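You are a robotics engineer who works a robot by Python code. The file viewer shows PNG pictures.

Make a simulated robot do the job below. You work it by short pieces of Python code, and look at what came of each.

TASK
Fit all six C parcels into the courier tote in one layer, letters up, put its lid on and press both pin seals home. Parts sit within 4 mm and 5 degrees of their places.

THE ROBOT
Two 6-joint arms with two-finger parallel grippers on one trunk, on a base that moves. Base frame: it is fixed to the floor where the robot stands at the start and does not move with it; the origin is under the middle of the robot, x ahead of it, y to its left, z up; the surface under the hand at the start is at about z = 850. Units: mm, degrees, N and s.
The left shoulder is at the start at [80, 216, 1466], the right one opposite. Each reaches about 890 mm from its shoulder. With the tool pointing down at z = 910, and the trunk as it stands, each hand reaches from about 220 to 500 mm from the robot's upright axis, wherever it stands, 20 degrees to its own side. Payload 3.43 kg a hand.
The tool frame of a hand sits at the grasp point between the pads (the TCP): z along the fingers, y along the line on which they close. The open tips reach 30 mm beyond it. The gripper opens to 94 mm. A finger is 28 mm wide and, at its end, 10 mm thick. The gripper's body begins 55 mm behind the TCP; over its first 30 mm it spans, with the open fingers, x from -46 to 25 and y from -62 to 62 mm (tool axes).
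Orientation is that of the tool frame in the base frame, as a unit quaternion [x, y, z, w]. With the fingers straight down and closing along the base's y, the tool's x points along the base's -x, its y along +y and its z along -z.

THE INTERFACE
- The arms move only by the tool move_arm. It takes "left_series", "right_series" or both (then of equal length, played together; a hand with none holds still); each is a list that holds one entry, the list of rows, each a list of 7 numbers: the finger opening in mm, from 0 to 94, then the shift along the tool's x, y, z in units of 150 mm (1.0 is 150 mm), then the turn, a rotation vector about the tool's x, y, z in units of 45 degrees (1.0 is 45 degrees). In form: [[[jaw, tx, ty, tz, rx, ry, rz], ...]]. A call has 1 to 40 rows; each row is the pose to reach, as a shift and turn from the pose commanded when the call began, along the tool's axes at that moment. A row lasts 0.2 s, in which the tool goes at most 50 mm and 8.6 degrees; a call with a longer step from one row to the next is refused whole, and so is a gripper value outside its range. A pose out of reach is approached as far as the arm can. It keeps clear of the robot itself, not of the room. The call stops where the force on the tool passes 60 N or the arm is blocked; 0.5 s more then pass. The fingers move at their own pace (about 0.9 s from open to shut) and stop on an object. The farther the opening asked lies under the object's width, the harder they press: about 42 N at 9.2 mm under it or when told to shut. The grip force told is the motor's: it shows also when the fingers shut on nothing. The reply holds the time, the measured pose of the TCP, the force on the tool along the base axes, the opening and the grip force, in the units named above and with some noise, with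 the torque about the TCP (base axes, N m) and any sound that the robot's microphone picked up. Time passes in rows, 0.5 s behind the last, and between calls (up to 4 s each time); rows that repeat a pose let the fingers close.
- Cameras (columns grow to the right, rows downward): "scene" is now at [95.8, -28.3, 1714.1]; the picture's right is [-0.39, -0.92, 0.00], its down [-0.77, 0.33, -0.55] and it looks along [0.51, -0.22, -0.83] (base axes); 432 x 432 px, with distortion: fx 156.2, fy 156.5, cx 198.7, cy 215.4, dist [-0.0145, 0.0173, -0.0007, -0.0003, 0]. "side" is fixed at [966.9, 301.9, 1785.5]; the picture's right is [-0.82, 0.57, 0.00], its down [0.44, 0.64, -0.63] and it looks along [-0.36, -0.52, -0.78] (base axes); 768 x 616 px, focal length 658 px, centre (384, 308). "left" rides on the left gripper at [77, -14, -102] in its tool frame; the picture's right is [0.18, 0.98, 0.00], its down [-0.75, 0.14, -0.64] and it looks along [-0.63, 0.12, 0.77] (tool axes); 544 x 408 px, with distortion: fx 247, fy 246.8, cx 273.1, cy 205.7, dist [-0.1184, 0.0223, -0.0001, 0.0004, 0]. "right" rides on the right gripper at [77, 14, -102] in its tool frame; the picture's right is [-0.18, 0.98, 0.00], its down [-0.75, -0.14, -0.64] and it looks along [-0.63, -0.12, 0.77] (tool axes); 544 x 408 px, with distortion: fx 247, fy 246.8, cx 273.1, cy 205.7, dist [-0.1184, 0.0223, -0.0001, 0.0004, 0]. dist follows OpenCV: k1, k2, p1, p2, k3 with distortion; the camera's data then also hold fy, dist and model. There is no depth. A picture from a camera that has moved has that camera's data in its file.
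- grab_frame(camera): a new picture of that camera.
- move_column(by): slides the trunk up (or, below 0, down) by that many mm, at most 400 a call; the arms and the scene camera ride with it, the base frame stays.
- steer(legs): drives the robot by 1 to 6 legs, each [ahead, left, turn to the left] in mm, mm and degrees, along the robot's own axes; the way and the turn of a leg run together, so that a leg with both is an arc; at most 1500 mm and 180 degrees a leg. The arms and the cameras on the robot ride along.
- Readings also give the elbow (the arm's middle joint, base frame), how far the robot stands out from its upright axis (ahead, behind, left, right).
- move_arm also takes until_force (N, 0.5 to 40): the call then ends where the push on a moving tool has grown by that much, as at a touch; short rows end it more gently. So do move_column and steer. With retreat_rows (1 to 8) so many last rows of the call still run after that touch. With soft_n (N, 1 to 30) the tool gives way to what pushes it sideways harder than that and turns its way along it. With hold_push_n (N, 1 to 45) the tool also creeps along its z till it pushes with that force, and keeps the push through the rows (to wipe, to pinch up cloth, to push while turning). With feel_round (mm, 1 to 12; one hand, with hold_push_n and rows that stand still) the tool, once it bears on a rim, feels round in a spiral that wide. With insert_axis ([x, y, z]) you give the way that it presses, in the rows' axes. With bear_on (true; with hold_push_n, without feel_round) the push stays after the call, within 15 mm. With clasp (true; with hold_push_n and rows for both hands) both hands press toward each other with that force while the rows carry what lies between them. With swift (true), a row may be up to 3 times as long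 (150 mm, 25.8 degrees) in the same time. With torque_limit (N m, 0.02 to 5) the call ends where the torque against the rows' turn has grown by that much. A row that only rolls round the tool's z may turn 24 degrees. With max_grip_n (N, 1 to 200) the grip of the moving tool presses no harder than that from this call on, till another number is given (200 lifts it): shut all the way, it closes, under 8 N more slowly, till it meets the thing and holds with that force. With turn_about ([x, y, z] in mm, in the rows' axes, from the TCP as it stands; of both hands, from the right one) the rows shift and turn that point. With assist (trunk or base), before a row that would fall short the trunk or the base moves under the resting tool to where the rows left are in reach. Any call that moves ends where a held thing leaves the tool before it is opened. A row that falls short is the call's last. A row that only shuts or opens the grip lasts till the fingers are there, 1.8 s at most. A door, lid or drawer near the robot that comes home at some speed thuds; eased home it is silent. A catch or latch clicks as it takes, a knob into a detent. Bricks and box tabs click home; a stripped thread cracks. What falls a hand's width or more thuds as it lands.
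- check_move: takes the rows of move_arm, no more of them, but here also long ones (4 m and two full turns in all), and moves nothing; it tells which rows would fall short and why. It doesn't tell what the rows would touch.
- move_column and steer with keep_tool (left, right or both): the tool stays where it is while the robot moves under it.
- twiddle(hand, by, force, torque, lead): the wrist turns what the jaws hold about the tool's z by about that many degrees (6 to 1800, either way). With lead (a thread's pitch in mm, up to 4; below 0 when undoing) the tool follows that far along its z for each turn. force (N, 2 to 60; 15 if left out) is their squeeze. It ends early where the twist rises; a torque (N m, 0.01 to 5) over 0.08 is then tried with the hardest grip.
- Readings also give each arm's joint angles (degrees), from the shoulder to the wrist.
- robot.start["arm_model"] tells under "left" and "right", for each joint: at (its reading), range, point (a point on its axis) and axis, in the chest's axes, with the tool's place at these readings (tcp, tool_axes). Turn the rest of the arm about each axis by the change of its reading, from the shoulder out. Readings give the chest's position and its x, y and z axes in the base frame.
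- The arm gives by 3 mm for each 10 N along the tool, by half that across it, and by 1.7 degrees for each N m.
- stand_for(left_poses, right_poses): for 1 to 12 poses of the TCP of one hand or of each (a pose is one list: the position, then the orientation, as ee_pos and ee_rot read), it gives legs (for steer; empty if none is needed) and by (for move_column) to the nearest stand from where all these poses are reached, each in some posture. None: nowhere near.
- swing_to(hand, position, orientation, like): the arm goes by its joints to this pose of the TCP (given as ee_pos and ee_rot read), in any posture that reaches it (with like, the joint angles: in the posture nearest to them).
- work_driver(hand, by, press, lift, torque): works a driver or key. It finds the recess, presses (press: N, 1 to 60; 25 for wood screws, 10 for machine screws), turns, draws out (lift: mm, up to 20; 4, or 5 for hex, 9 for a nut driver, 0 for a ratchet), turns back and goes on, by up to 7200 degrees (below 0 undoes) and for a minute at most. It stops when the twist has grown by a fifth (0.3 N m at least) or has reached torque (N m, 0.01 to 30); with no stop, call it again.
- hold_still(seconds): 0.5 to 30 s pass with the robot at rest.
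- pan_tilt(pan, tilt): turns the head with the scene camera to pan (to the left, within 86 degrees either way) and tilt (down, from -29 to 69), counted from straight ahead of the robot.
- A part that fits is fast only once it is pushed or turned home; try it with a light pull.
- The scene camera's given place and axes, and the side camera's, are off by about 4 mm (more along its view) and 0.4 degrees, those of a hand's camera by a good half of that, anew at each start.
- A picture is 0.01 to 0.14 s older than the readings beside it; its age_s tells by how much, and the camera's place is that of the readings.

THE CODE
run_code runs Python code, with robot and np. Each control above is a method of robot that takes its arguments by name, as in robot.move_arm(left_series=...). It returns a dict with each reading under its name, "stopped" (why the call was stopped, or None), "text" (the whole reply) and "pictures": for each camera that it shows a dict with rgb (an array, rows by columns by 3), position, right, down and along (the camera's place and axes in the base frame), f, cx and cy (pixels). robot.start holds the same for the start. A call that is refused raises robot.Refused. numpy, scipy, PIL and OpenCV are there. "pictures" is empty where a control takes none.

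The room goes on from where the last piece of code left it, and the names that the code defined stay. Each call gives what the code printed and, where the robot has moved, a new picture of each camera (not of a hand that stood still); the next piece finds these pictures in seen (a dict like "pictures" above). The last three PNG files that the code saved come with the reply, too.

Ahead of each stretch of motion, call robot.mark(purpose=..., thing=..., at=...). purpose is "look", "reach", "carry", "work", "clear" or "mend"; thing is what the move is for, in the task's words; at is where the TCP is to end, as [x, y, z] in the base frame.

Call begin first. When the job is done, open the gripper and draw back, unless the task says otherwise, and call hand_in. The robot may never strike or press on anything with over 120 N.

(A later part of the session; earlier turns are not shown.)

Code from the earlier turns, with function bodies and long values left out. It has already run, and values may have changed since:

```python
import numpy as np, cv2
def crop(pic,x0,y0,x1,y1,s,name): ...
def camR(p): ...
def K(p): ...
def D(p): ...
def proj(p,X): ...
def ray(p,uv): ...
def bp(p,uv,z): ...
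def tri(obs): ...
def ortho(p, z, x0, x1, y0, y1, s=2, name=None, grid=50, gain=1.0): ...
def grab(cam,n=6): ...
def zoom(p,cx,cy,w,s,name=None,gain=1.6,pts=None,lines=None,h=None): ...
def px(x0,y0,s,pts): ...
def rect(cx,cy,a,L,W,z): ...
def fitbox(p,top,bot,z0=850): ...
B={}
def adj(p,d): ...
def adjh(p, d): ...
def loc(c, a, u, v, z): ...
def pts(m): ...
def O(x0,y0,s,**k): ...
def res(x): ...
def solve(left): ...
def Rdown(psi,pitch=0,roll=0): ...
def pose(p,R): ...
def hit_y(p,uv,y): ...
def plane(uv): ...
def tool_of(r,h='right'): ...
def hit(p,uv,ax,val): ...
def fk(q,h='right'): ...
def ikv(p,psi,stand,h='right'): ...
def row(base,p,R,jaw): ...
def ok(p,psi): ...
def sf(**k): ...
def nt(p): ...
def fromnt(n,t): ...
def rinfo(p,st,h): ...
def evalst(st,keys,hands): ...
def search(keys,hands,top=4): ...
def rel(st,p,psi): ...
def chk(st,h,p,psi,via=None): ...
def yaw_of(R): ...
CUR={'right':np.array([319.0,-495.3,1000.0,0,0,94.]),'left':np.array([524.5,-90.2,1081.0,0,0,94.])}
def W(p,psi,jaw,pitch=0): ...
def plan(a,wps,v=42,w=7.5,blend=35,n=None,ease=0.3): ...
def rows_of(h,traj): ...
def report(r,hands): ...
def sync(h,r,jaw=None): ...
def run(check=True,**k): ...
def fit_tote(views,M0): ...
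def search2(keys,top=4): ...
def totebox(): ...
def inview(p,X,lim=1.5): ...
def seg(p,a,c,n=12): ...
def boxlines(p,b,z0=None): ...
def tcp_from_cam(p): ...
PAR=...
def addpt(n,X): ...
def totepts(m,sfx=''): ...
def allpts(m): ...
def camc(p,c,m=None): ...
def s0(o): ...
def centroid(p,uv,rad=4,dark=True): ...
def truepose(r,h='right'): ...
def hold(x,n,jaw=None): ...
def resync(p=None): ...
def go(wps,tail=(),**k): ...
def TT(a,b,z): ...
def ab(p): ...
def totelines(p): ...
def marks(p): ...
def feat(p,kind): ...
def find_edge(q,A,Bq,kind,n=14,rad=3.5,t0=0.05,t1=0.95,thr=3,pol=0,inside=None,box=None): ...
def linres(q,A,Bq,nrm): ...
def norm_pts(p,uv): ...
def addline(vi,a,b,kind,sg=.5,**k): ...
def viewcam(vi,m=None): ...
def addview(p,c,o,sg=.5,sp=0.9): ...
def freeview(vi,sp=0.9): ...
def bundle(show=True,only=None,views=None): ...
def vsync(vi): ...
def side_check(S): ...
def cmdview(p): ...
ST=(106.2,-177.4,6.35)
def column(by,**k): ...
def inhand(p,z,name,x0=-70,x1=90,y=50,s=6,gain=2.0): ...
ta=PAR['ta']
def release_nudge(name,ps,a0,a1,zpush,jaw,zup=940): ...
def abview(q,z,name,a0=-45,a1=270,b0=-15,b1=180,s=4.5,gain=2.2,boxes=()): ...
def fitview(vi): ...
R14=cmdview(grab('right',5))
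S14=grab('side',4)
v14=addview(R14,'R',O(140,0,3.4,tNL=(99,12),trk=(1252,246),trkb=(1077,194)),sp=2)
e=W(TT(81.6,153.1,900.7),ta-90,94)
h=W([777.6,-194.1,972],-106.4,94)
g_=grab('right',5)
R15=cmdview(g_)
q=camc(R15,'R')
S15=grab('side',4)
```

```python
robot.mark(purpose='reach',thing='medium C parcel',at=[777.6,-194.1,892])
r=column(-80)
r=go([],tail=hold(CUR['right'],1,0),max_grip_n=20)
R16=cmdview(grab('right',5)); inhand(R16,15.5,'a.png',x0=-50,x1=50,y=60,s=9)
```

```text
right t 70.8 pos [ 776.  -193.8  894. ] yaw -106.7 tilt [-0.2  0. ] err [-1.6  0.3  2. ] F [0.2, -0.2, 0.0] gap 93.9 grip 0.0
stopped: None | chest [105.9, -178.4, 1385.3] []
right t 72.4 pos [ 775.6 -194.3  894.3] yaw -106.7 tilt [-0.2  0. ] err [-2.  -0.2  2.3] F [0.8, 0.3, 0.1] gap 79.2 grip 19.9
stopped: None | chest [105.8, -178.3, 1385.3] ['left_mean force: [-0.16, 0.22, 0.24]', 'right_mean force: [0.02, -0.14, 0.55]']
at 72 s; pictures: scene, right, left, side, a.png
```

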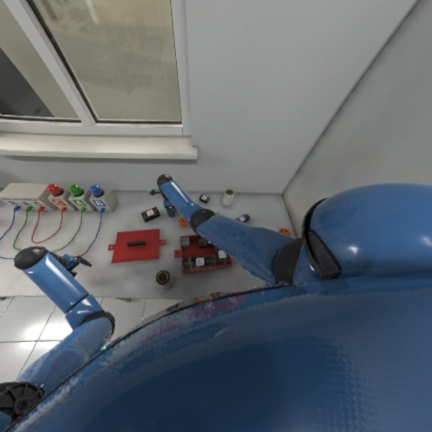

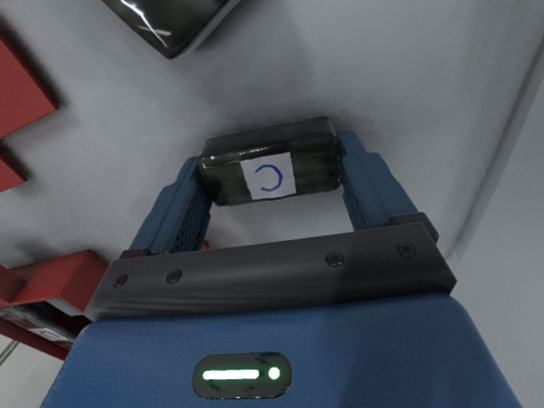

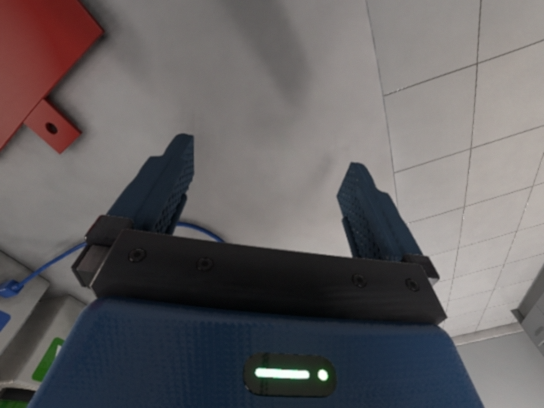

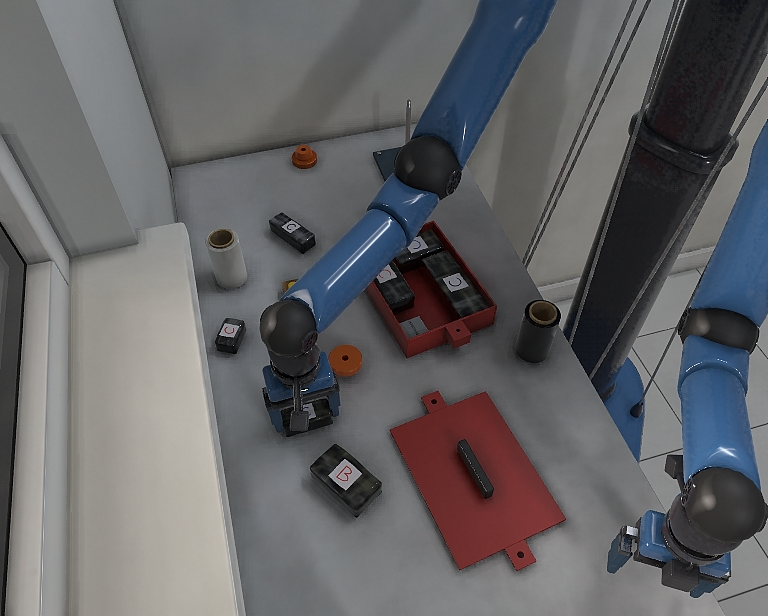

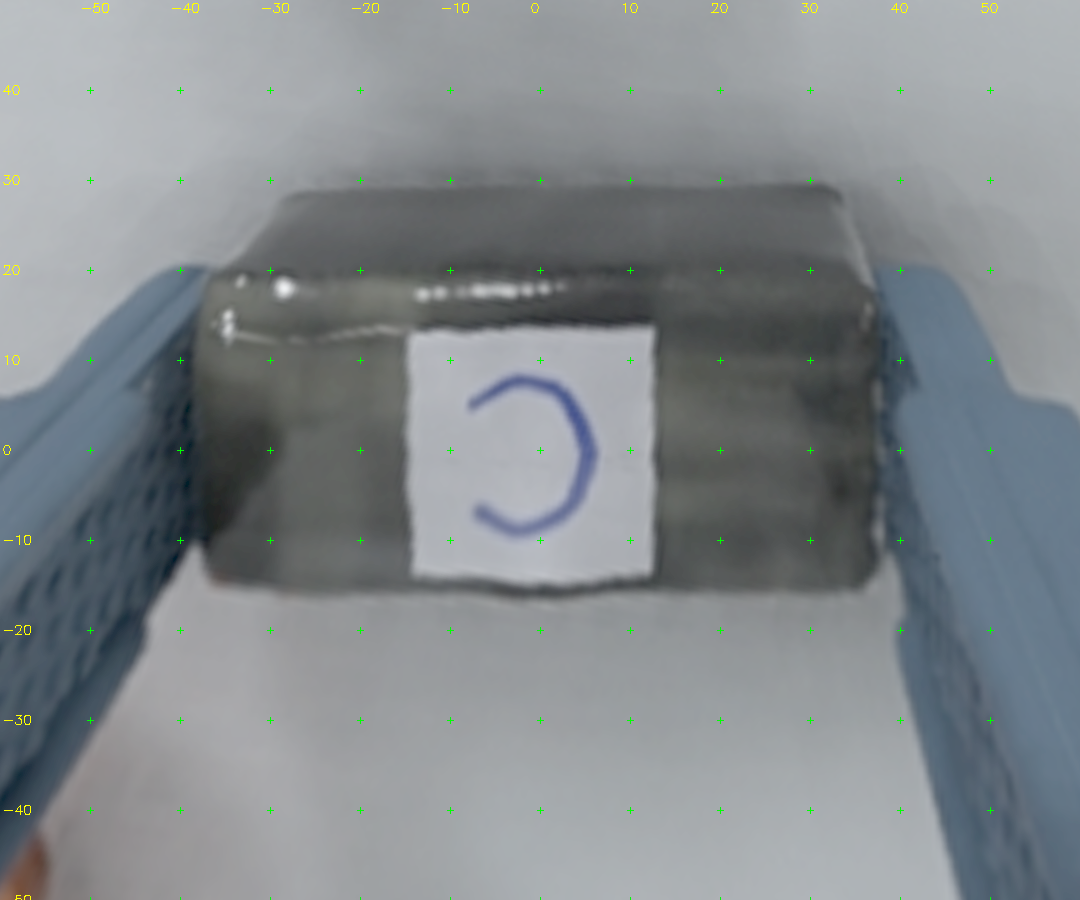

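```python
h=W(TT(111,82.3,948),ta,0)
robot.mark(purpose='carry',thing='medium C parcel into the tote',at=list(TT(111,82.3,898)))
r=column(80)
r=go([W(TT(111,75,970),ta-4,0),h],blend=[22],tail=hold(h,2))
g_=grab('right',5); print(np.round(tcp_from_cam(g_)[0]-CUR['right'][:3],1)); R17=cmdview(g_); S17=grab('side',4); side_check(S17)
q=camc(R17,'R'); zoom(q,300,135,440,3.2,'a.png',h=270,lines=totelines(q),pts=marks(q),gain=2)
```

```text
right t 73.9 pos [ 776.4 -195.4  972.4] yaw -106.7 tilt [-0.2  0. ] err [-1.2 -1.3  0.4] F [-0.4, -0.1, -0.5] gap 79.2 grip 20.4
stopped: None | chest [106.5, -176.8, 1464.3] []
right t 77.7 pos [ 469.5 -299.6  950.7] yaw -9.3 tilt [-0.1 -0.1] err [-1.8 -0.6  2.7] F [-0.6, -0.3, -0.5] gap 79.2 grip 19.9
stopped: None | chest [106.5, -176.8, 1464.4] ['left_mean force: [0.25, 0.03, -0.26]', 'right_mean force: [0.19, -0.33, -0.58]']
[-1.9  0.5  2.2]
tNR tNL [-0.3 -0.3 -0.3 -0.3]
bFR bFL [-0.1  0.2  0.2  0.2  0.1 -0.4]
bFL bNL [0.1 0.1 0.1 0.1 0.1 0. ]
bFL bNL [0.1 0.2 0.2 0.1 0.1 0. ]
hL [-0.38  0.01]
hR [-0.09 -0.06]
at 78 s; pictures: scene, right, left, side, a.png
```

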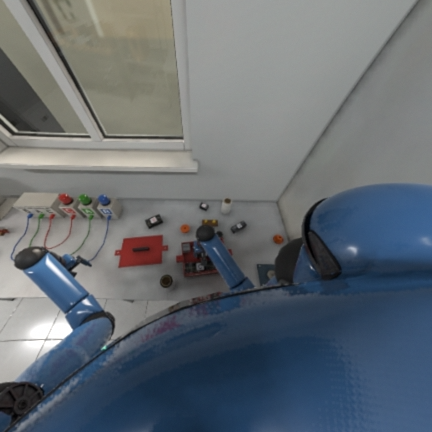

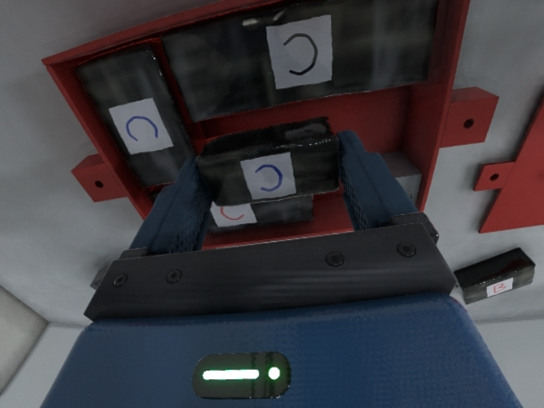

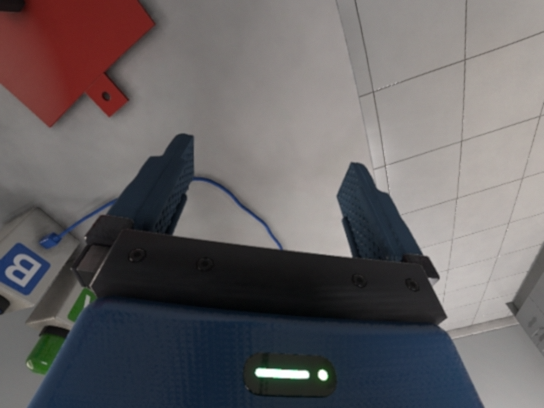

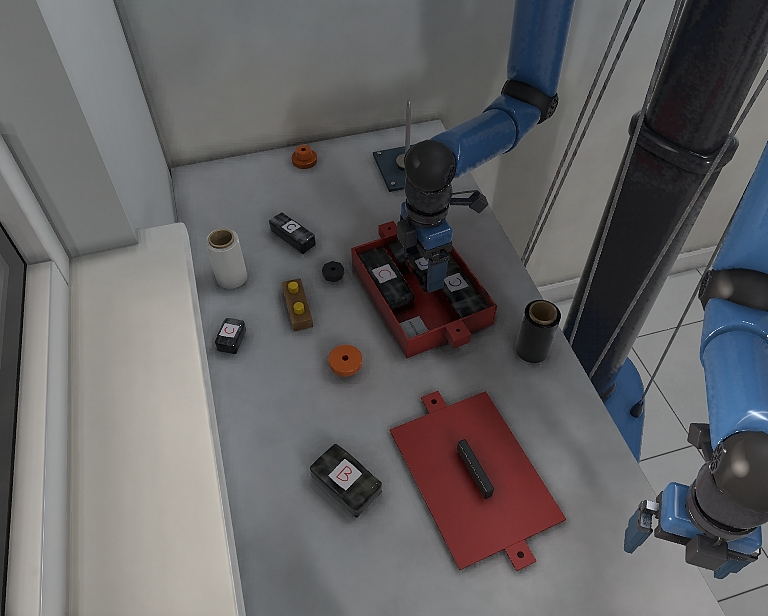

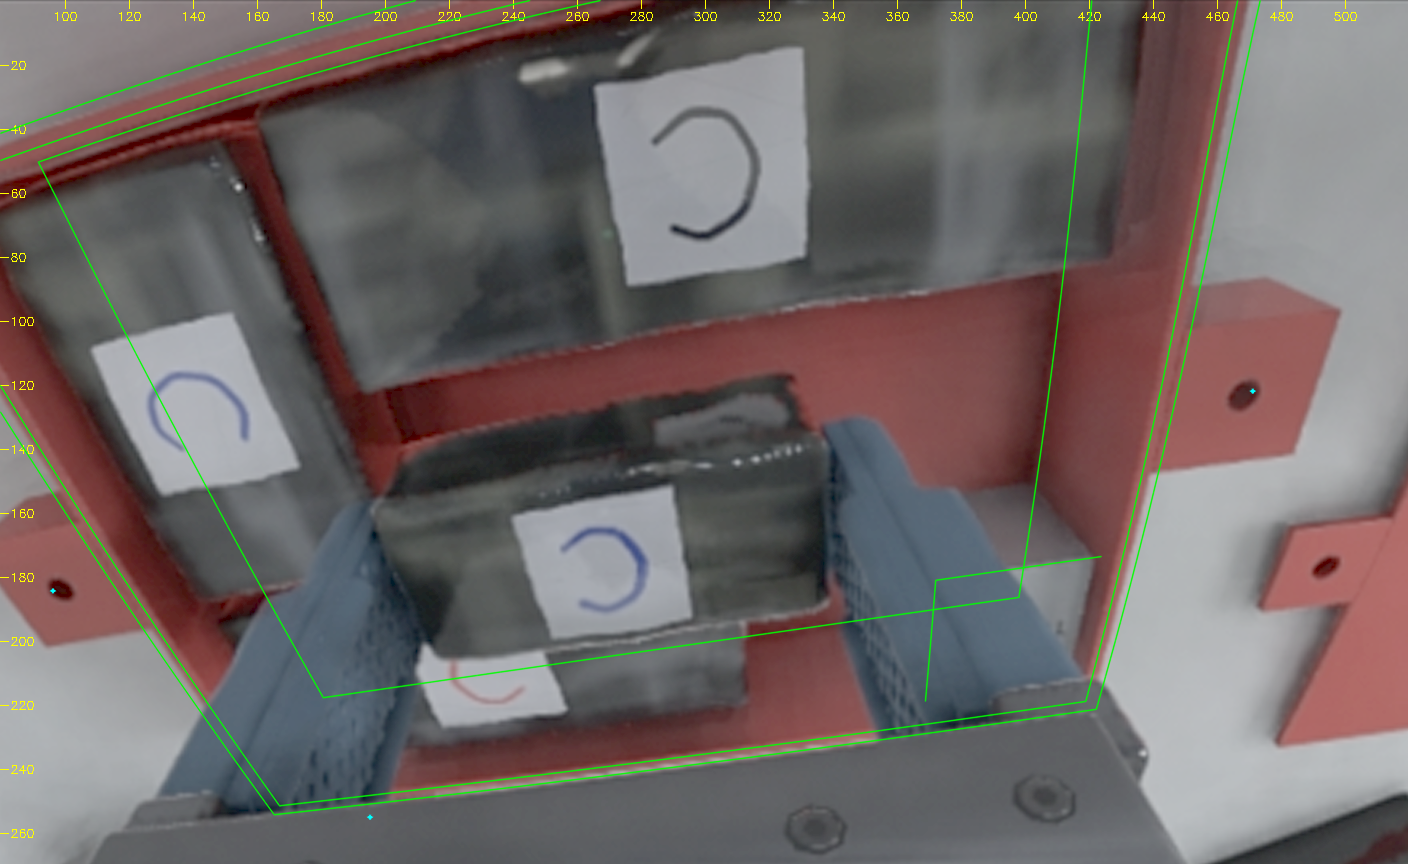

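```python
v17=addview(R17,'R',{'hR':centroid(R17,(98.6,184),7),'hL':centroid(R17,(468.3,123),8),'lhR':centroid(R17,(494,176.6),7),**O(80,0,3.2,lFR=(1277,746))},sp=2)
fitview(v17)
addline(v17,'tFL','tNL','red',n=30,box=(0,544,0,82)); addline(v17,'tFL','tNL','red',n=40,box=(0,544,152,205)); addline(v17,'tFR','tNR','red',n=30,box=(0,544,68,148)); addline(v17,'iNR','iNL','r',n=30,rad=2.5,box=(60,230,0,100))
bundle(); vsync(v17)
q=viewcam(v17); abview(q,885,'a.png')
```

```text
V15_0 -1.39(0.4), V15_1 0.46(0.6), V15_2 2.00(0.4), V15_3 -0.06(0.1), V15_4 0.05(0.1), V15_5 0.04(0.1)
rms 0.5556484037020468 []
15 tFL tNL [-0.8 -0.8 -0.7 -0.9 -0.9 -0.9 -1. ]
15 tFL tNL [-0.4 -0.3 -0.3 -0.4 -0.5 -0.4 -0.4 -0.5 -0.4 -0.4 -0.6 -0.5]
15 tFR tNR [0.5 0.6 0.6 0.7 0.7 0.7 0.7 0.8 0.9 0.9]
15 iNR iNL [ 1.2 -0.1 -0.4 -0.5 -0.4 -0.1 -0.2  0.2 -0.2  0.1 -0.2 -0.5 -0.3]
tx0 439.01(0.5), ty0 -358.94(0.5), ta0 -12.12(0.1), tx 470.50(0.4), ty -301.61(0.5), ta -9.38(0.1), L 234.02(0.5), W 172.74(0.4), H 50.49(0.3), d 133.55(0.3), z0 852.36(1.0), wall 3.63(0.1), fl 3.69(0.5), lx 615.39(0.9), ly 28.03(1.1), la -10.64(0.1), lL 233.99(0.7), lW 172.46(0.7), lz 5.35(0.5), tu 72.81(0.3), tv 42.58(0.2), tz 42.10(0.4), sy1 21.12(0.3), sy2 38.56(0.5), sz -63.60(0.8), sx 24.80(0.5), S0 1.73(2.6), S1 0.82(2.4), S2 -2.12(2.6), S3 0.16(0.1), S4 -0.08(0.1), S5 0.05(0.1), R0 1.17(0.2), R1 0.99(0.5), R2 1.81(0.9), R3 0.11(0.1), R4 -0.05(0.1), R5 0.01(0.1), L0 0.59(1.3), L1 -0.32(1.4), L2 -2.20(1.3), L3 0.11(0.2), L4 -0.13(0.1), L5 -0.02(0.1), nut.x 578.35(0.6), nut.y -431.59(0.6), nut.z 871.70(1.0), cone.x 450.34(0.9), cone.y -759.61(1.3), cone.z 880.25(1.3), disc.x 670.81(0.8), disc.y -242.94(0.9), disc.z 880.98(1.1), pinR.x 664.25(0.8), pinR.y -427.22(0.7), pinR.z 885.21(1.1), pinL.x 680.11(0.8), pinL.y -379.40(0.8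), pinL.z 885.70(1.1), V1_0 -0.24(0.9), V1_1 0.05(0.9), V1_2 0.19(0.9), V2_0 -0.24(0.6), V2_1 0.47(0.7), V2_2 -0.63(0.6), V5_0 -0.26(0.5), V5_1 0.39(0.5), V5_2 -0.38(0.6), V6_0 -0.34(0.6), V6_1 0.25(0.6), V6_2 1.31(0.6), V8_0 0.19(0.5), V8_1 -0.85(0.7), V8_2 0.44(0.5), V9_0 1.22(0.6), V9_1 -0.48(0.7), V9_2 -0.43(0.5), V10_0 -0.15(0.5), V10_1 0.02(0.7), V10_2 -0.42(0.5), V11_0 0.98(0.5), V11_1 -2.05(0.6), V11_2 -0.30(0.5), V12_0 -0.07(0.5), V12_1 0.50(0.5), V12_2 -0.16(0.6), V13_0 -1.39(0.6), V13_1 1.45(0.7), V13_2 1.20(0.5), V14_0 1.73(0.6), V14_1 -0.24(0.6), V14_2 -0.28(0.5), V15_0 -1.18(0.6), V15_1 0.19(0.6), V15_2 2.40(0.4)
rms 0.5284894793651624 [(3, 'bFR', [0.1, -1.1]), (3, 'fNR', [-1.1, -0.7]), (5, 'tFR', 'tNR', -0.6), (6, 'bFR', [-0.1, 2.0]), (6, 'pinL', [0.0, 1.6])]
true [ 470.  -298.9  950.3] yaw -9.35 tilt [-0.1  -0.06] diff [-1.3  0.1  2.3] 0.03
ab [110.8  83.7]
at 78 s; pictures: a.png
```

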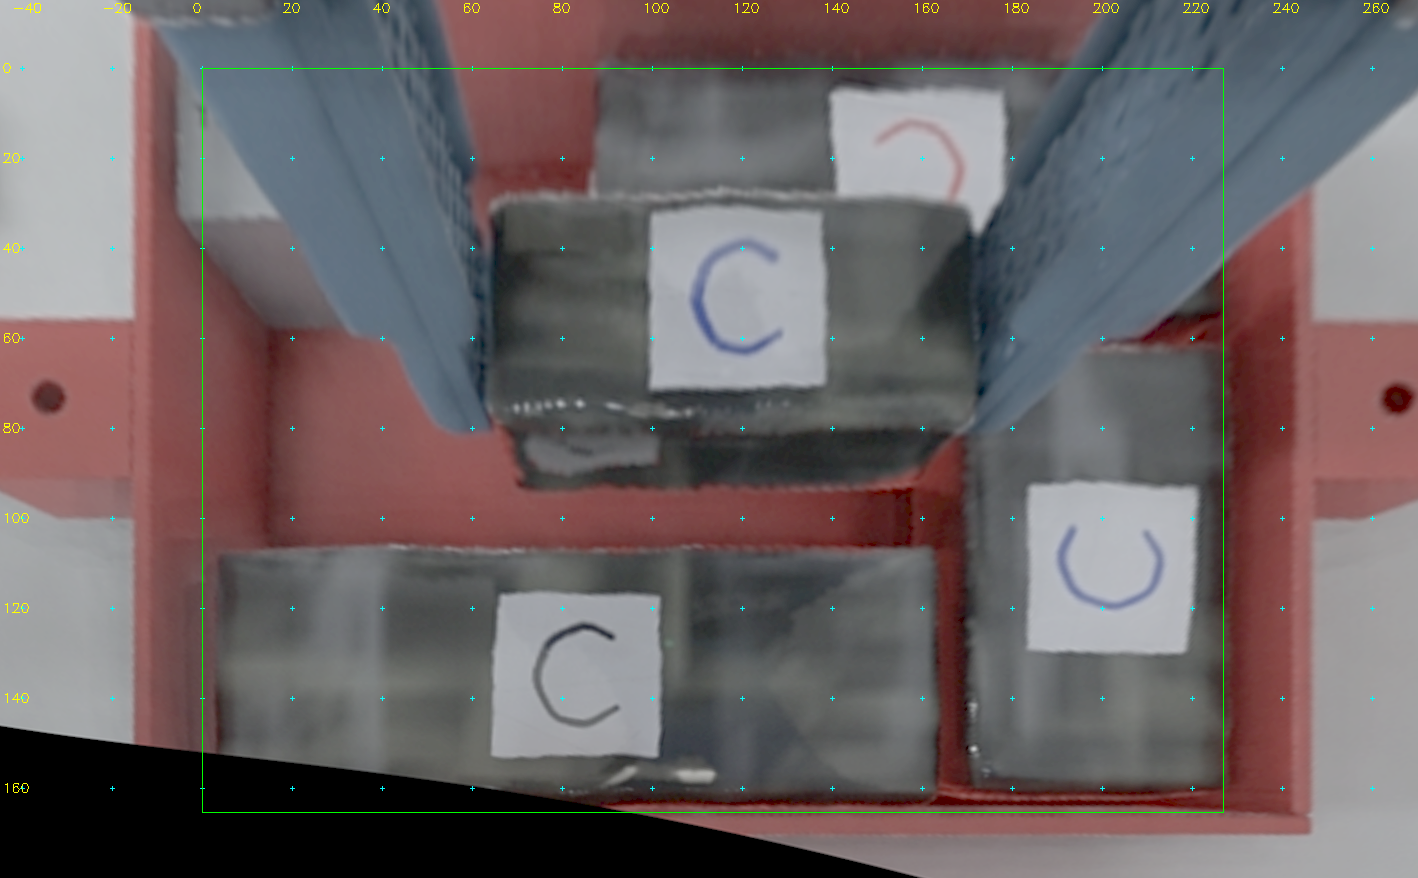

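```python
ta=PAR['ta']; e=W(TT(111,82.4,898.6),ta,0)
robot.mark(purpose='carry',thing='medium C parcel into the tote',at=list(e[:3]))
r=go([W(TT(111,82.4,945),ta,0),e],blend=2,v=6,tail=hold(e,2),until_force=6)
```

```text
right t 80.9 pos [ 469.  -297.2  898.6] yaw -9.4 tilt [-0.1 -0.2] err [-2.2  2.1  0. ] F [-1.2, 0.2, 2.9] gap 79.2 grip 19.9
stopped: None | chest [106.0, -176.8, 1464.4] ['left_mean force: [-0.13, -0.63, -0.04]', 'right_mean force: [0.01, -0.06, 3.36]']
at 81 s; pictures: scene, right, side
```

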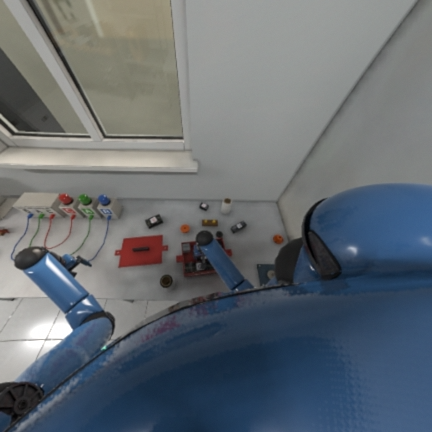

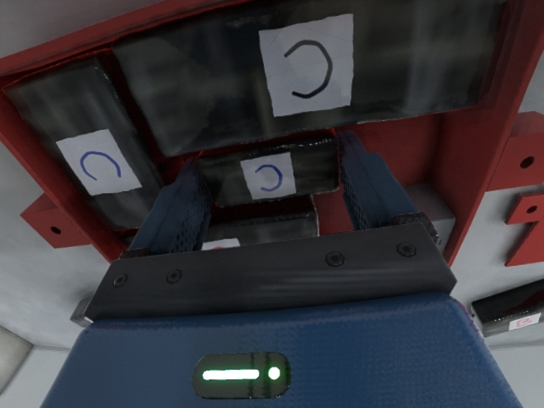

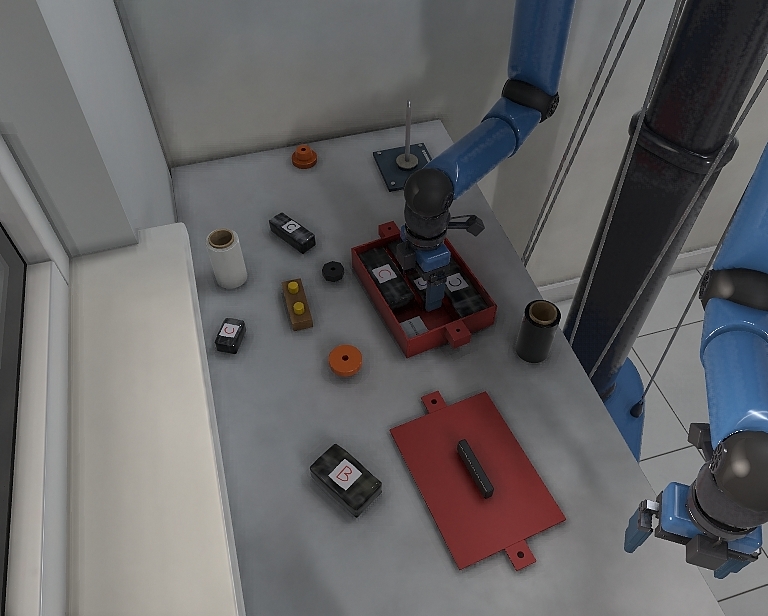

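```python
def release_push(name,ps,a0,a1,zpush,jaw,zup):
    c=CUR['right'].copy(); s=W(c[:3],ps,jaw); top=W(TT(*a0,zup),ps,6)
    tr=hold(s,1)+list(plan(s,[W(np.r_[c[:2],zup],ps,jaw),top],v=20,blend=2))+hold(top,1,0)
    e=W(TT(*a1,zpush),ps,0); a0=np.array(a0);a1=np.array(a1); pre=a1+(a0-a1)*3/np.linalg.norm(a0-a1)
    t2=list(plan(tr[-1],[W(TT(*a0,zpush),ps,0),W(TT(*pre,zpush),ps,0)],v=10,blend=3)); t2+=list(plan(t2[-1],[e],n=3))+hold(e,2)
    ck=robot.check_move(right_series=[rows_of('right',tr+t2)])['text']
    if not ck.startswith('every'): print(ck); return
    robot.mark(purpose='clear',thing=name,at=list(top[:3]))
    r=run(right=tr)
    if r['stopped']: return r
    robot.mark(purpose='work',thing=name+' into its place',at=list(e[:3]))
    return run(right=t2,until_force=8)
r=release_push('medium C parcel',ta,(56,82.6),(75.8,82.6),897,85,923)
R18=cmdview(grab('right',5)); S18=grab('side',4); side_check(S18)
q=camc(R18,'R'); zoom(q,272,135,500,2.8,'a.png',h=270,lines=totelines(q),pts=marks(q),gain=2.2)
```

```text
right t 86.4 pos [ 478.6 -245.2  922.5] yaw -9.5 tilt [-0.2 -0.1] err [-1.4 -0.2 -0.5] F [0.7, 0.1, 0.0] gap 0.2 grip 0.0
stopped: None | chest [106.5, -176.8, 1464.4] []
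right t 89.5 pos [ 477.9 -263.9  896.5] yaw -9.5 tilt [-0.2 -0.1] err [ 1.1  0.7 -0.5] F [-1.0, 0.6, -0.8] gap 0.2 grip 0.0
stopped: None | chest [106.5, -176.9, 1464.4] ['left_mean force: [-0.27, 0.0, 0.11]', 'right_mean force: [0.12, -0.12, -0.35]']
tFR tNR [-0.1 -0.2]
tNR tNL [-0.  -0.1 -0.3 -0.3]
bFR bFL [ 0.   0.3  0.2  0.2  0.2 -0.2]
bFL bNL [0.1 0.2 0.1 0.1 0.2 0.1]
bFL bNL [0.1 0.2 0.2 0.1 0.1 0. ]
hL [-0.41  0.03]
hR [-0.11 -0.07]
at 90 s; pictures: scene, right, side, a.png
```

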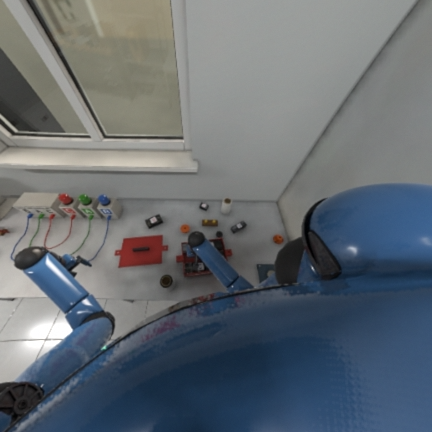

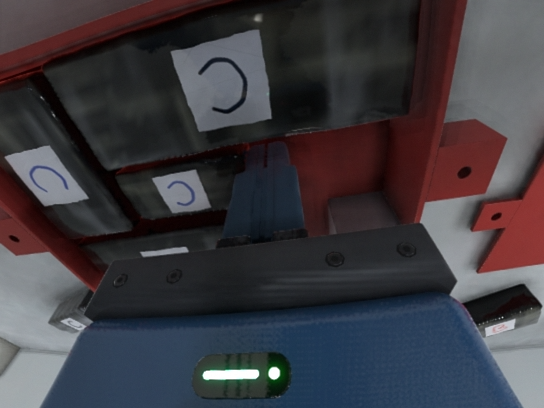

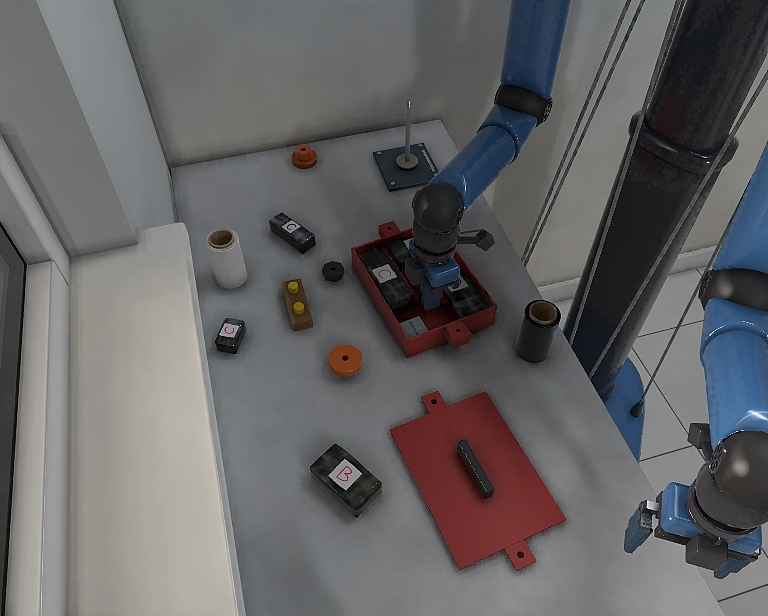

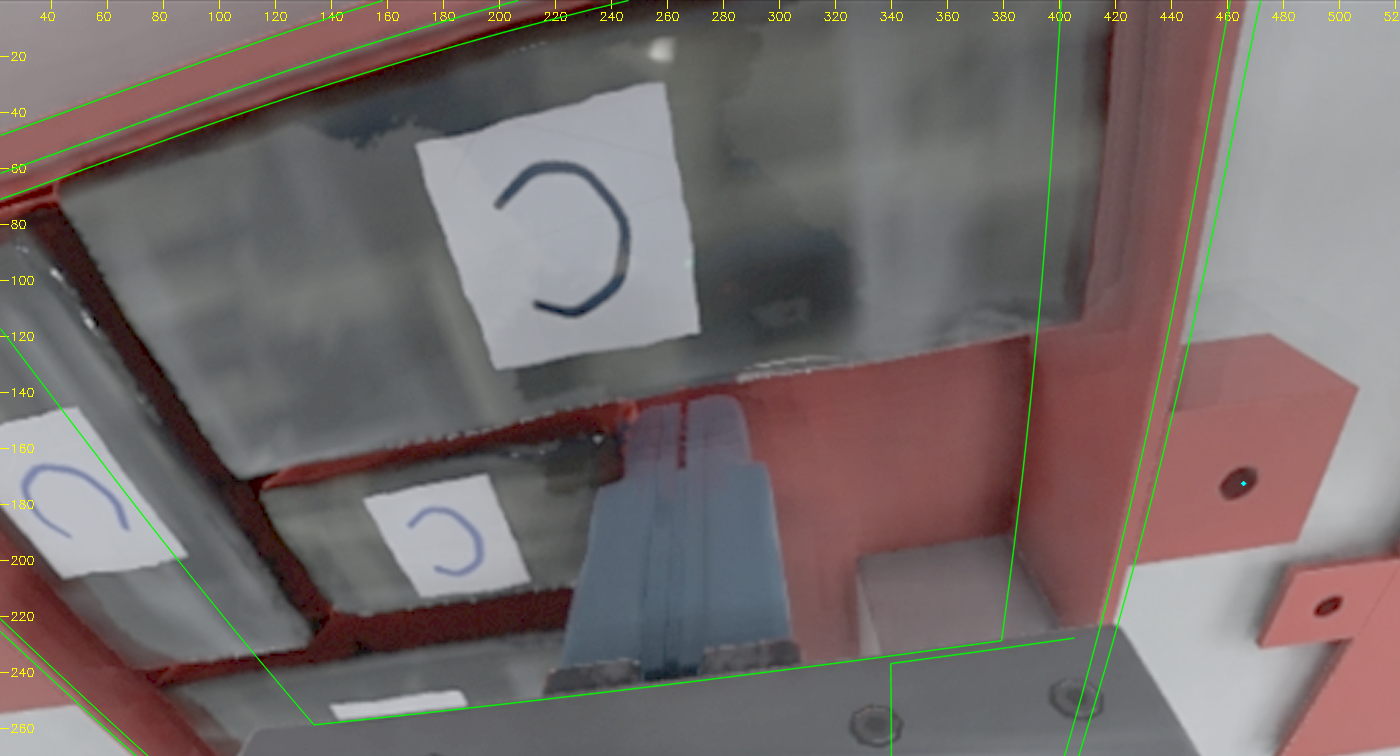

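```python
v18=addview(R18,'R',{'hL':centroid(R18,(464,172),9),'lhR':centroid(R18,(496,216),7)},sp=1.2)
addline(v18,'tFL','tNL','red',n=30,box=(0,544,0,115)); addline(v18,'iNR','iNL','r',n=30,rad=2.5,box=(30,200,0,100))
fitview(v18); vsync(v18)
H1=np.r_[fromnt(858,-138),985]; print(H1)
h=W(H1,44.9,62)
robot.mark(purpose='reach',thing='smallest C parcel',at=[802.2,-405.9,892])
r=go([W(TT(72,82.6,899),ta,0),W(TT(72,82.6,940),ta,0),W(TT(75,55,985),ta+5,12),h],blend=[2,15,40],tail=hold(h,1))
g_=grab('right',5); print(np.round(tcp_from_cam(g_)[0]-CUR['right'][:3],1)); R19=cmdview(g_); q=camc(R19,'R')
zoom(q,300,130,300,4.5,'a.png',h=220,lines=sum([boxlines(q,B[k]) for k in('P4',)],[]),gain=1.8,pts=marks(q))
S19=grab('side',4); abview(camc(S19,'S'),881,'b.png')
```

```text
16 tFL tNL [-3.7 -3.9]
16 iNR iNL [2.  1.7 1.7 1.5 1.8 1.1 1.4 1.6 1.5]
V16_0 0.22(0.2), V16_1 1.26(0.4), V16_2 0.44(0.5), V16_3 -0.05(0.1), V16_4 0.12(0.1), V16_5 -0.13(0.1)
rms 0.6070921417749778 []
true [ 476.7 -263.6  897.3] yaw -9.51 tilt [-0.12 -0.05] diff [-0.   1.   0.3] -0.13
ab [74.8 82.8]
[ 767.75239924 -407.1415644   985.        ]
right t 92.9 pos [ 768.  -407.5  981.8] yaw 45.0 tilt [-0.3  0. ] err [ 0.2 -0.4 -3.2] F [0.5, 0.2, 0.7] gap 62.3 grip 0.1
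stopped: None | chest [106.6, -176.9, 1464.4] []
[ 0.7  1.2 -2. ]
at 93 s; pictures: scene, right, side, a.png, b.png
```

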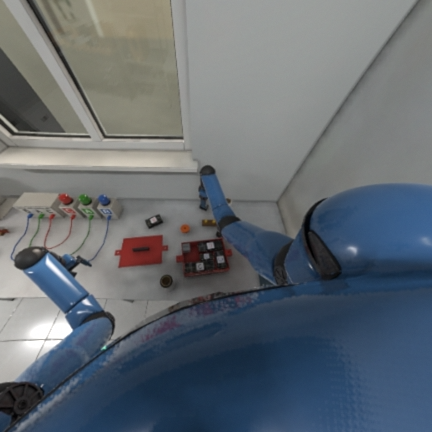

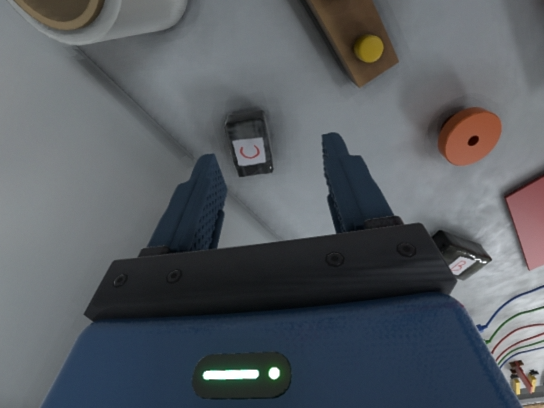

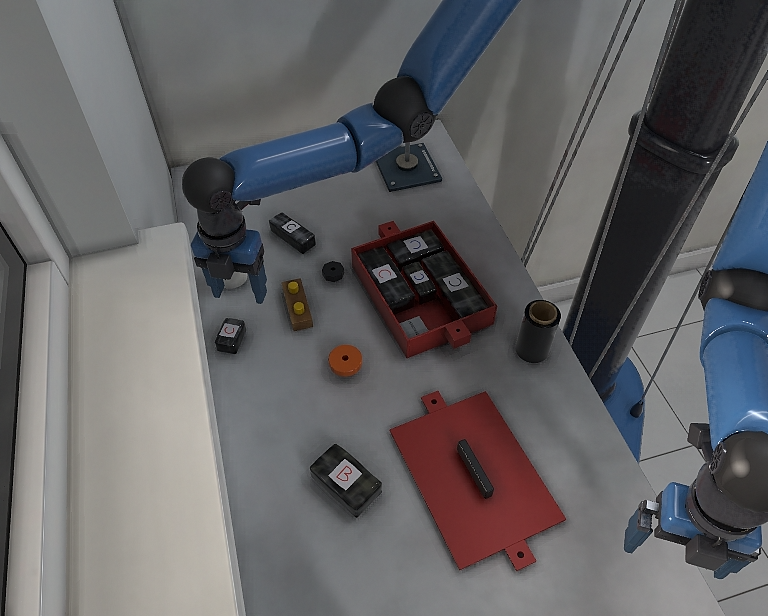

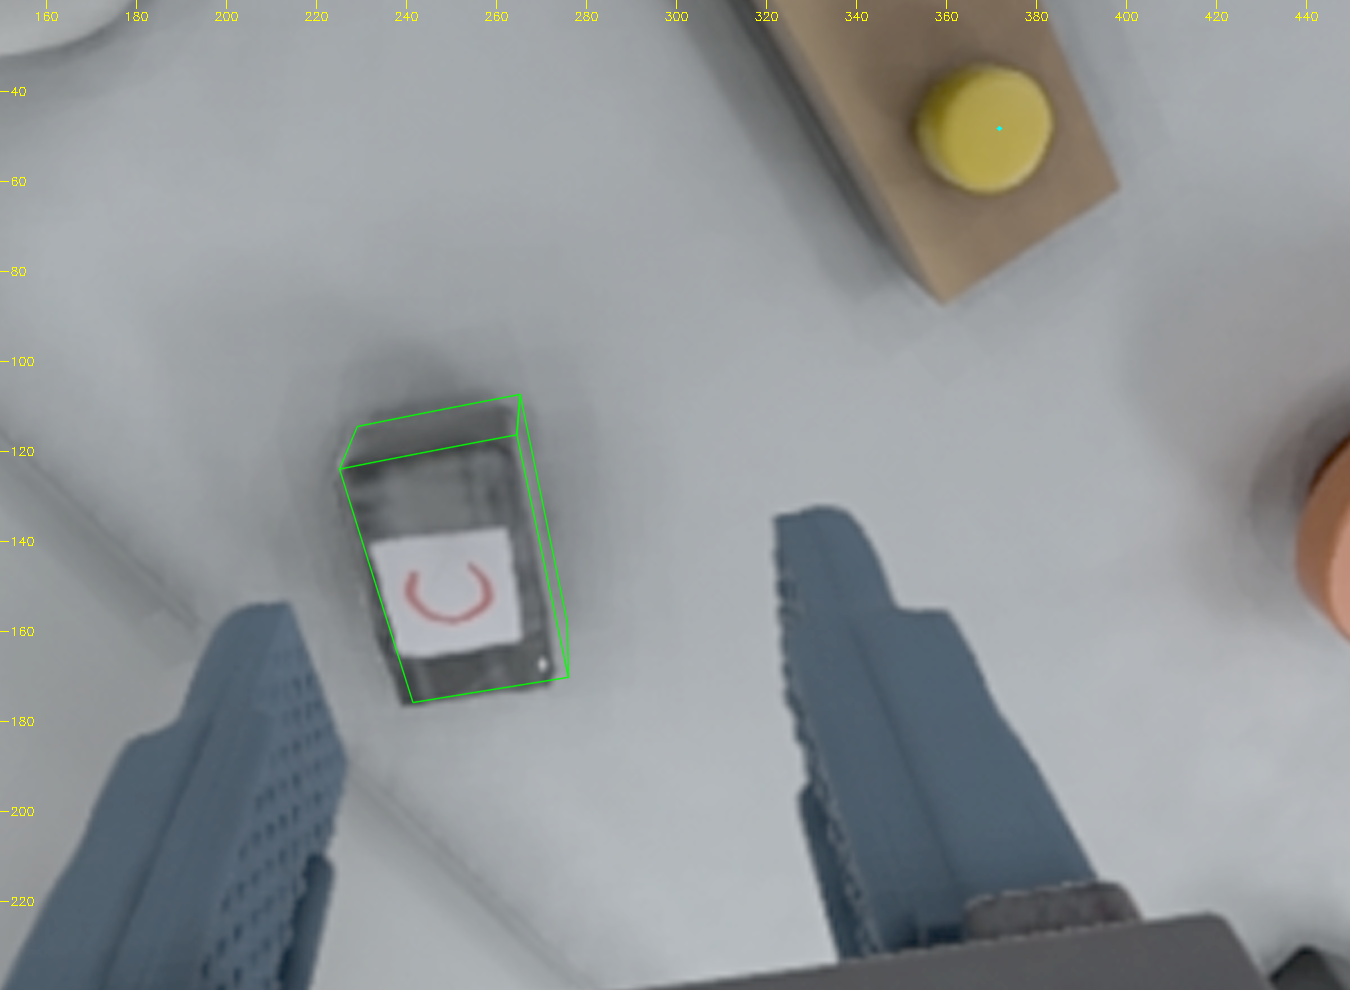

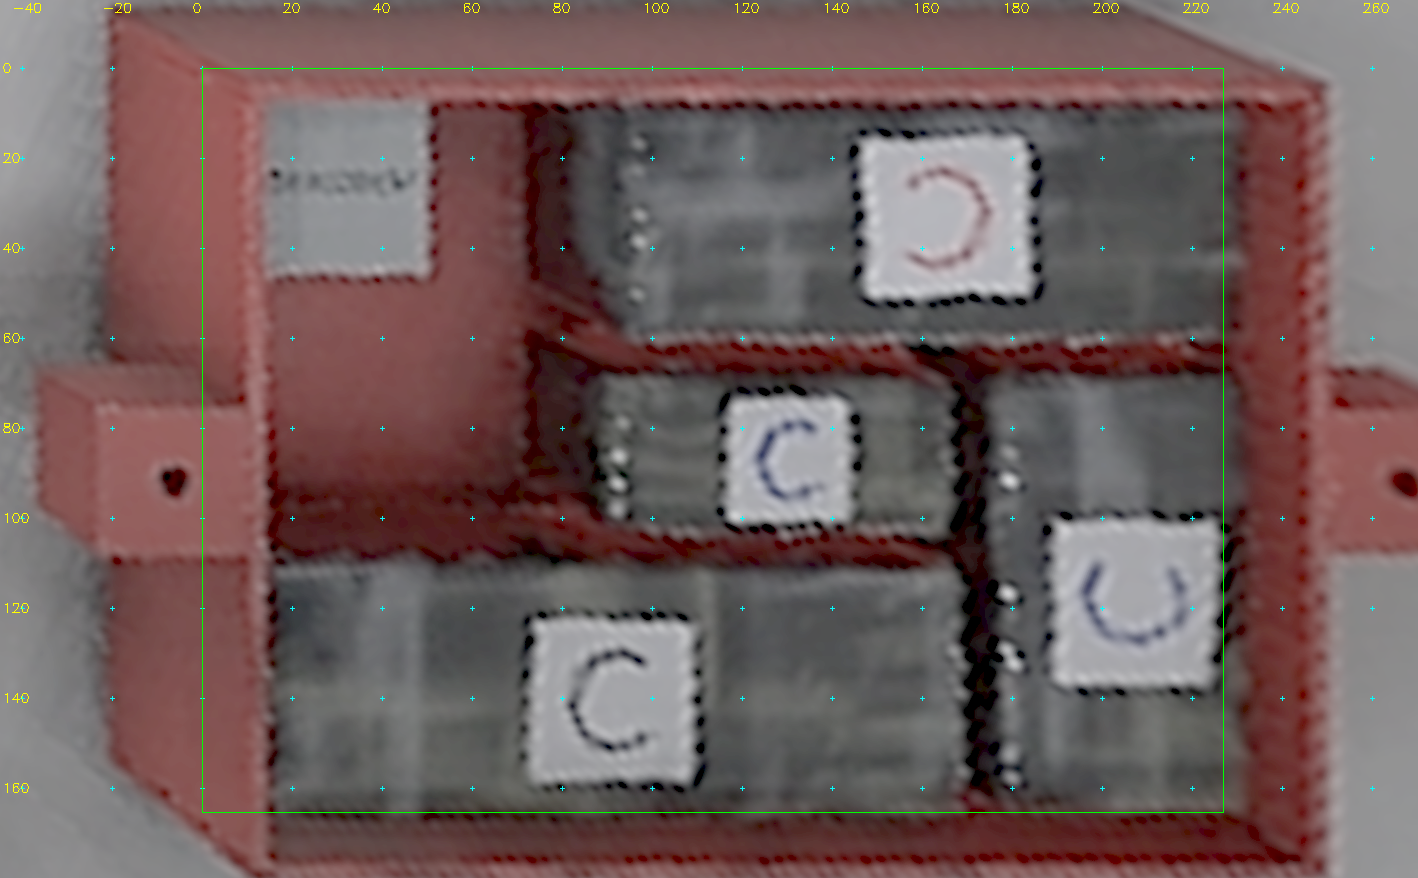

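```python
CUR['right'][2]-=2; R19=cmdview(R19); q=camc(R19,'R')
X=bp(q,px(150,20,4.5,[(335,474),(517,441),(554,686),(400,709)]),876.5); print(np.round(X,1),X.mean(0))
dd=(X[2]+X[3]-X[0]-X[1]); psi4=np.degrees(np.arctan2(dd[1],dd[0])); print(psi4)
c4=X.mean(0)[:2]; psi4=(psi4+44.9)/2
robot.mark(purpose='reach',thing='smallest C parcel',at=[c4[0],c4[1],893])
r=column(-66)
g=W(np.r_[c4,893],psi4,62)
print(ikv(g[:3],g[3],(*ST,1399)))
r=go([W(np.r_[c4,913],psi4,62),g],blend=8,v=14,tail=hold(g,1)+hold(g,1,0),max_grip_n=20)
R20=cmdview(grab('right',5)); inhand(R20,16,'a.png',x0=-50,x1=50,y=60,s=9)
```

```text
[[ 795.7 -438.1  876.5]
 [ 770.6 -412.4  876.5]
 [ 812.  -375.7  876.5]
 [ 836.3 -400.7  876.5]] [ 803.66178    -406.72211144  876.5       ]
42.13327626811421
right t 94.3 pos [ 767.6 -406.6  916.2] yaw 45.0 tilt [-0.2 -0.1] err [-0.2  0.5 -0.8] F [0.0, 0.6, 0.7] gap 62.3 grip 0.0
stopped: None | chest [106.6, -177.9, 1402.5] []
{'J1': 9, 'J2': 45, 'J4': 38, 'J6': -83, 'J7': -46, 'r': 595, 'el': [493.0, -394.0, 1172.0]}
right t 98.2 pos [ 803.5 -405.8  891.5] yaw 43.3 tilt [-0.1 -0.1] err [-0.2  0.9 -1.5] F [-0.9, -0.8, 0.8] gap 38.2 grip 20.1
stopped: None | chest [107.7, -177.4, 1399.5] ['left_mean force: [-0.07, -0.23, -0.02]', 'right_mean force: [-0.04, 0.03, 0.02]']
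at 98 s; pictures: scene, right, left, side, a.png
```

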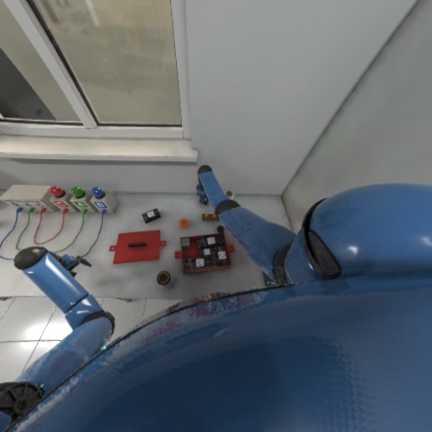

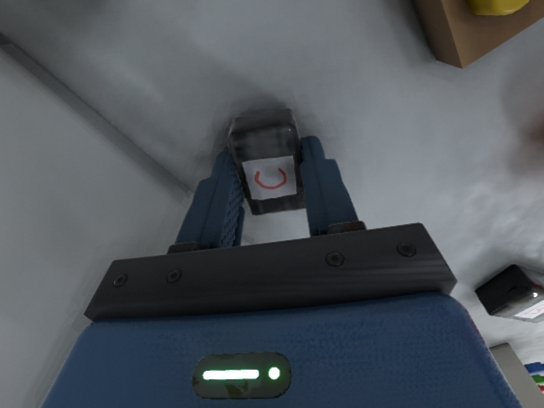

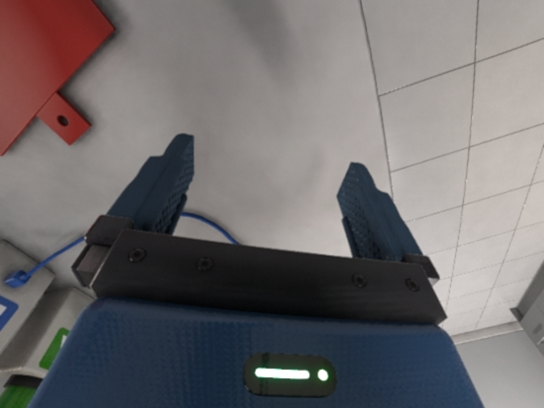

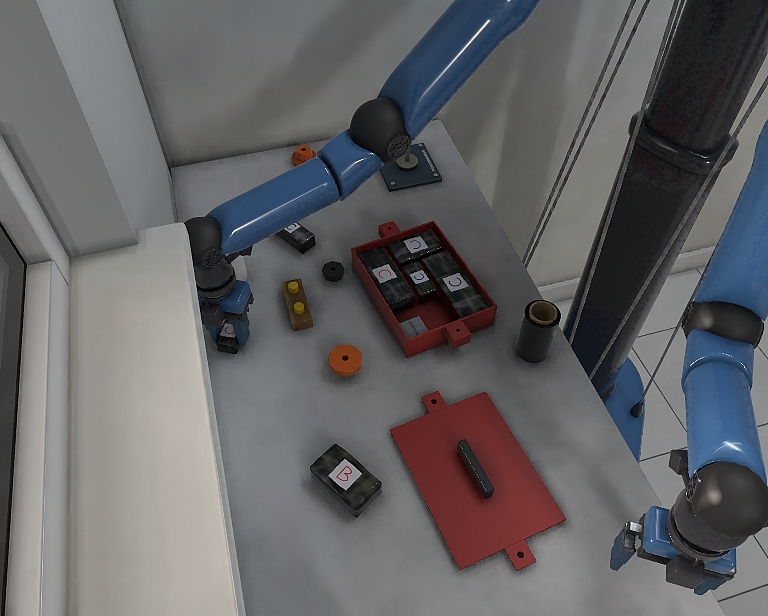

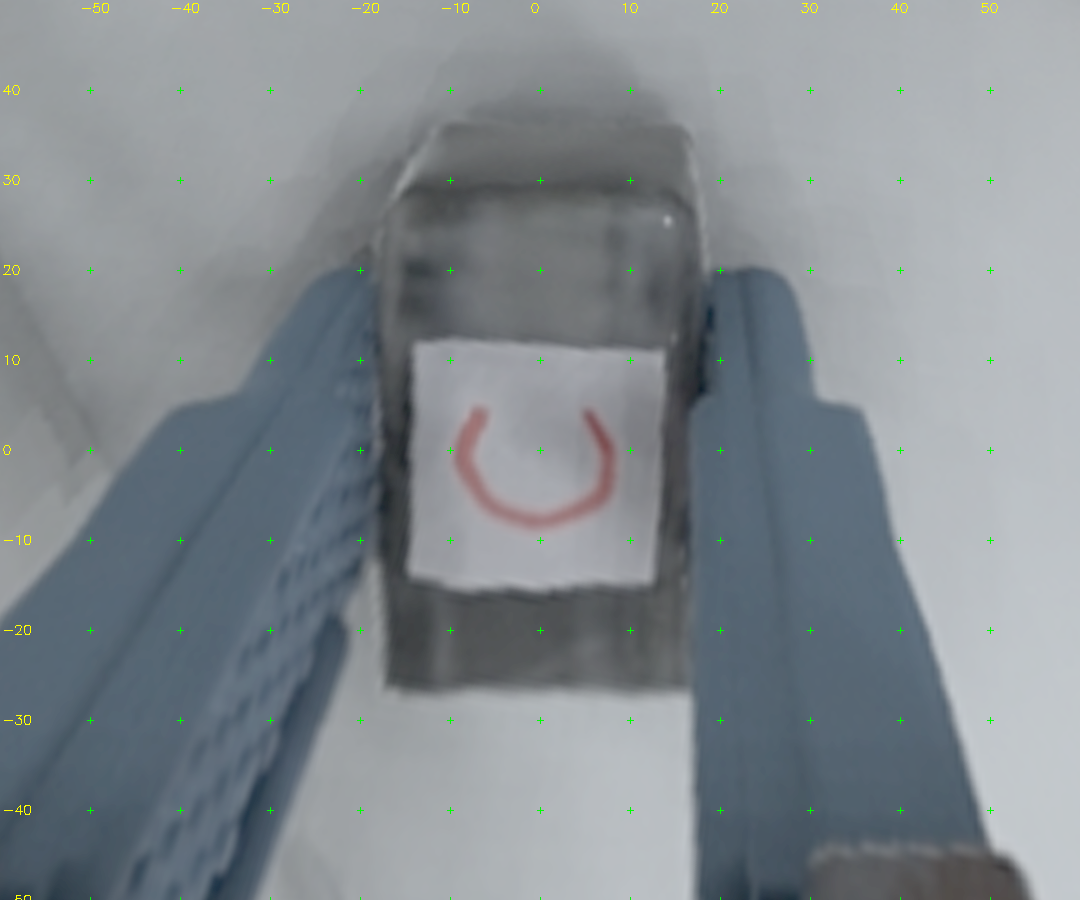

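```python
c=CUR['right'].copy()
h=W(TT(41,72.7,948),ta,0)
robot.mark(purpose='carry',thing='smallest C parcel into the tote',at=list(TT(41,72.7,897)))
r=go([W(np.r_[c[:2],908],c[3],0),W(np.r_[fromnt(845,-135),918],c[3]-3,0)],blend=8,v=22)
r=column(66)
r=go([W(TT(43,60,972),ta+4,0),h],blend=[24],tail=hold(h,2))
g_=grab('right',5); print(np.round(tcp_from_cam(g_)[0]-CUR['right'][:3],1)); R21=cmdview(g_); S21=grab('side',4); side_check(S21)
q=camc(R21,'R'); zoom(q,240,135,480,2.9,'a.png',h=270,lines=totelines(q),pts=marks(q),gain=2)
```

```text
right t 99.8 pos [ 756.8 -400.8  918.6] yaw 40.6 tilt [-0.1 -0. ] err [ 0.4 -0.7  0.6] F [0.6, -0.2, -0.6] gap 38.2 grip 19.9
stopped: None | chest [107.8, -177.5, 1399.5] []
right t 101.2 pos [ 758.3 -399.4  983.3] yaw 40.6 tilt [-0.1 -0. ] err [ 1.9  0.7 -0.7] F [-0.2, 0.6, -0.2] gap 38.2 grip 20.6
stopped: None | chest [106.3, -178.7, 1462.0] []
right t 103.9 pos [ 490.8 -232.6  948.3] yaw -9.6 tilt [-0.  -0.1] err [-1.4 -0.8  0.3] F [-0.6, -0.8, -0.7] gap 38.2 grip 19.6
stopped: None | chest [106.0, -178.5, 1462.0] ['left_mean force: [-0.14, -0.02, 0.25]', 'right_mean force: [0.03, 0.36, -0.79]']
[ 0.2 -0.4  0.2]
tFR tNR [-0.1 -0.1 -0.2]
tNR tNL [-0.3 -0.3]
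bFR bFL [-0.   0.2  0.1  0.1  0.2 -0.2]
bFL bNL [0.1 0.2 0.1 0.1 0.2 0. ]
bFL bNL [0.1 0.3 0.3 0.2 0.1 0.1]
hL [-0.41  0.03]
hR [-0.1  -0.05]
at 104 s; pictures: scene, right, left, side, a.png
```

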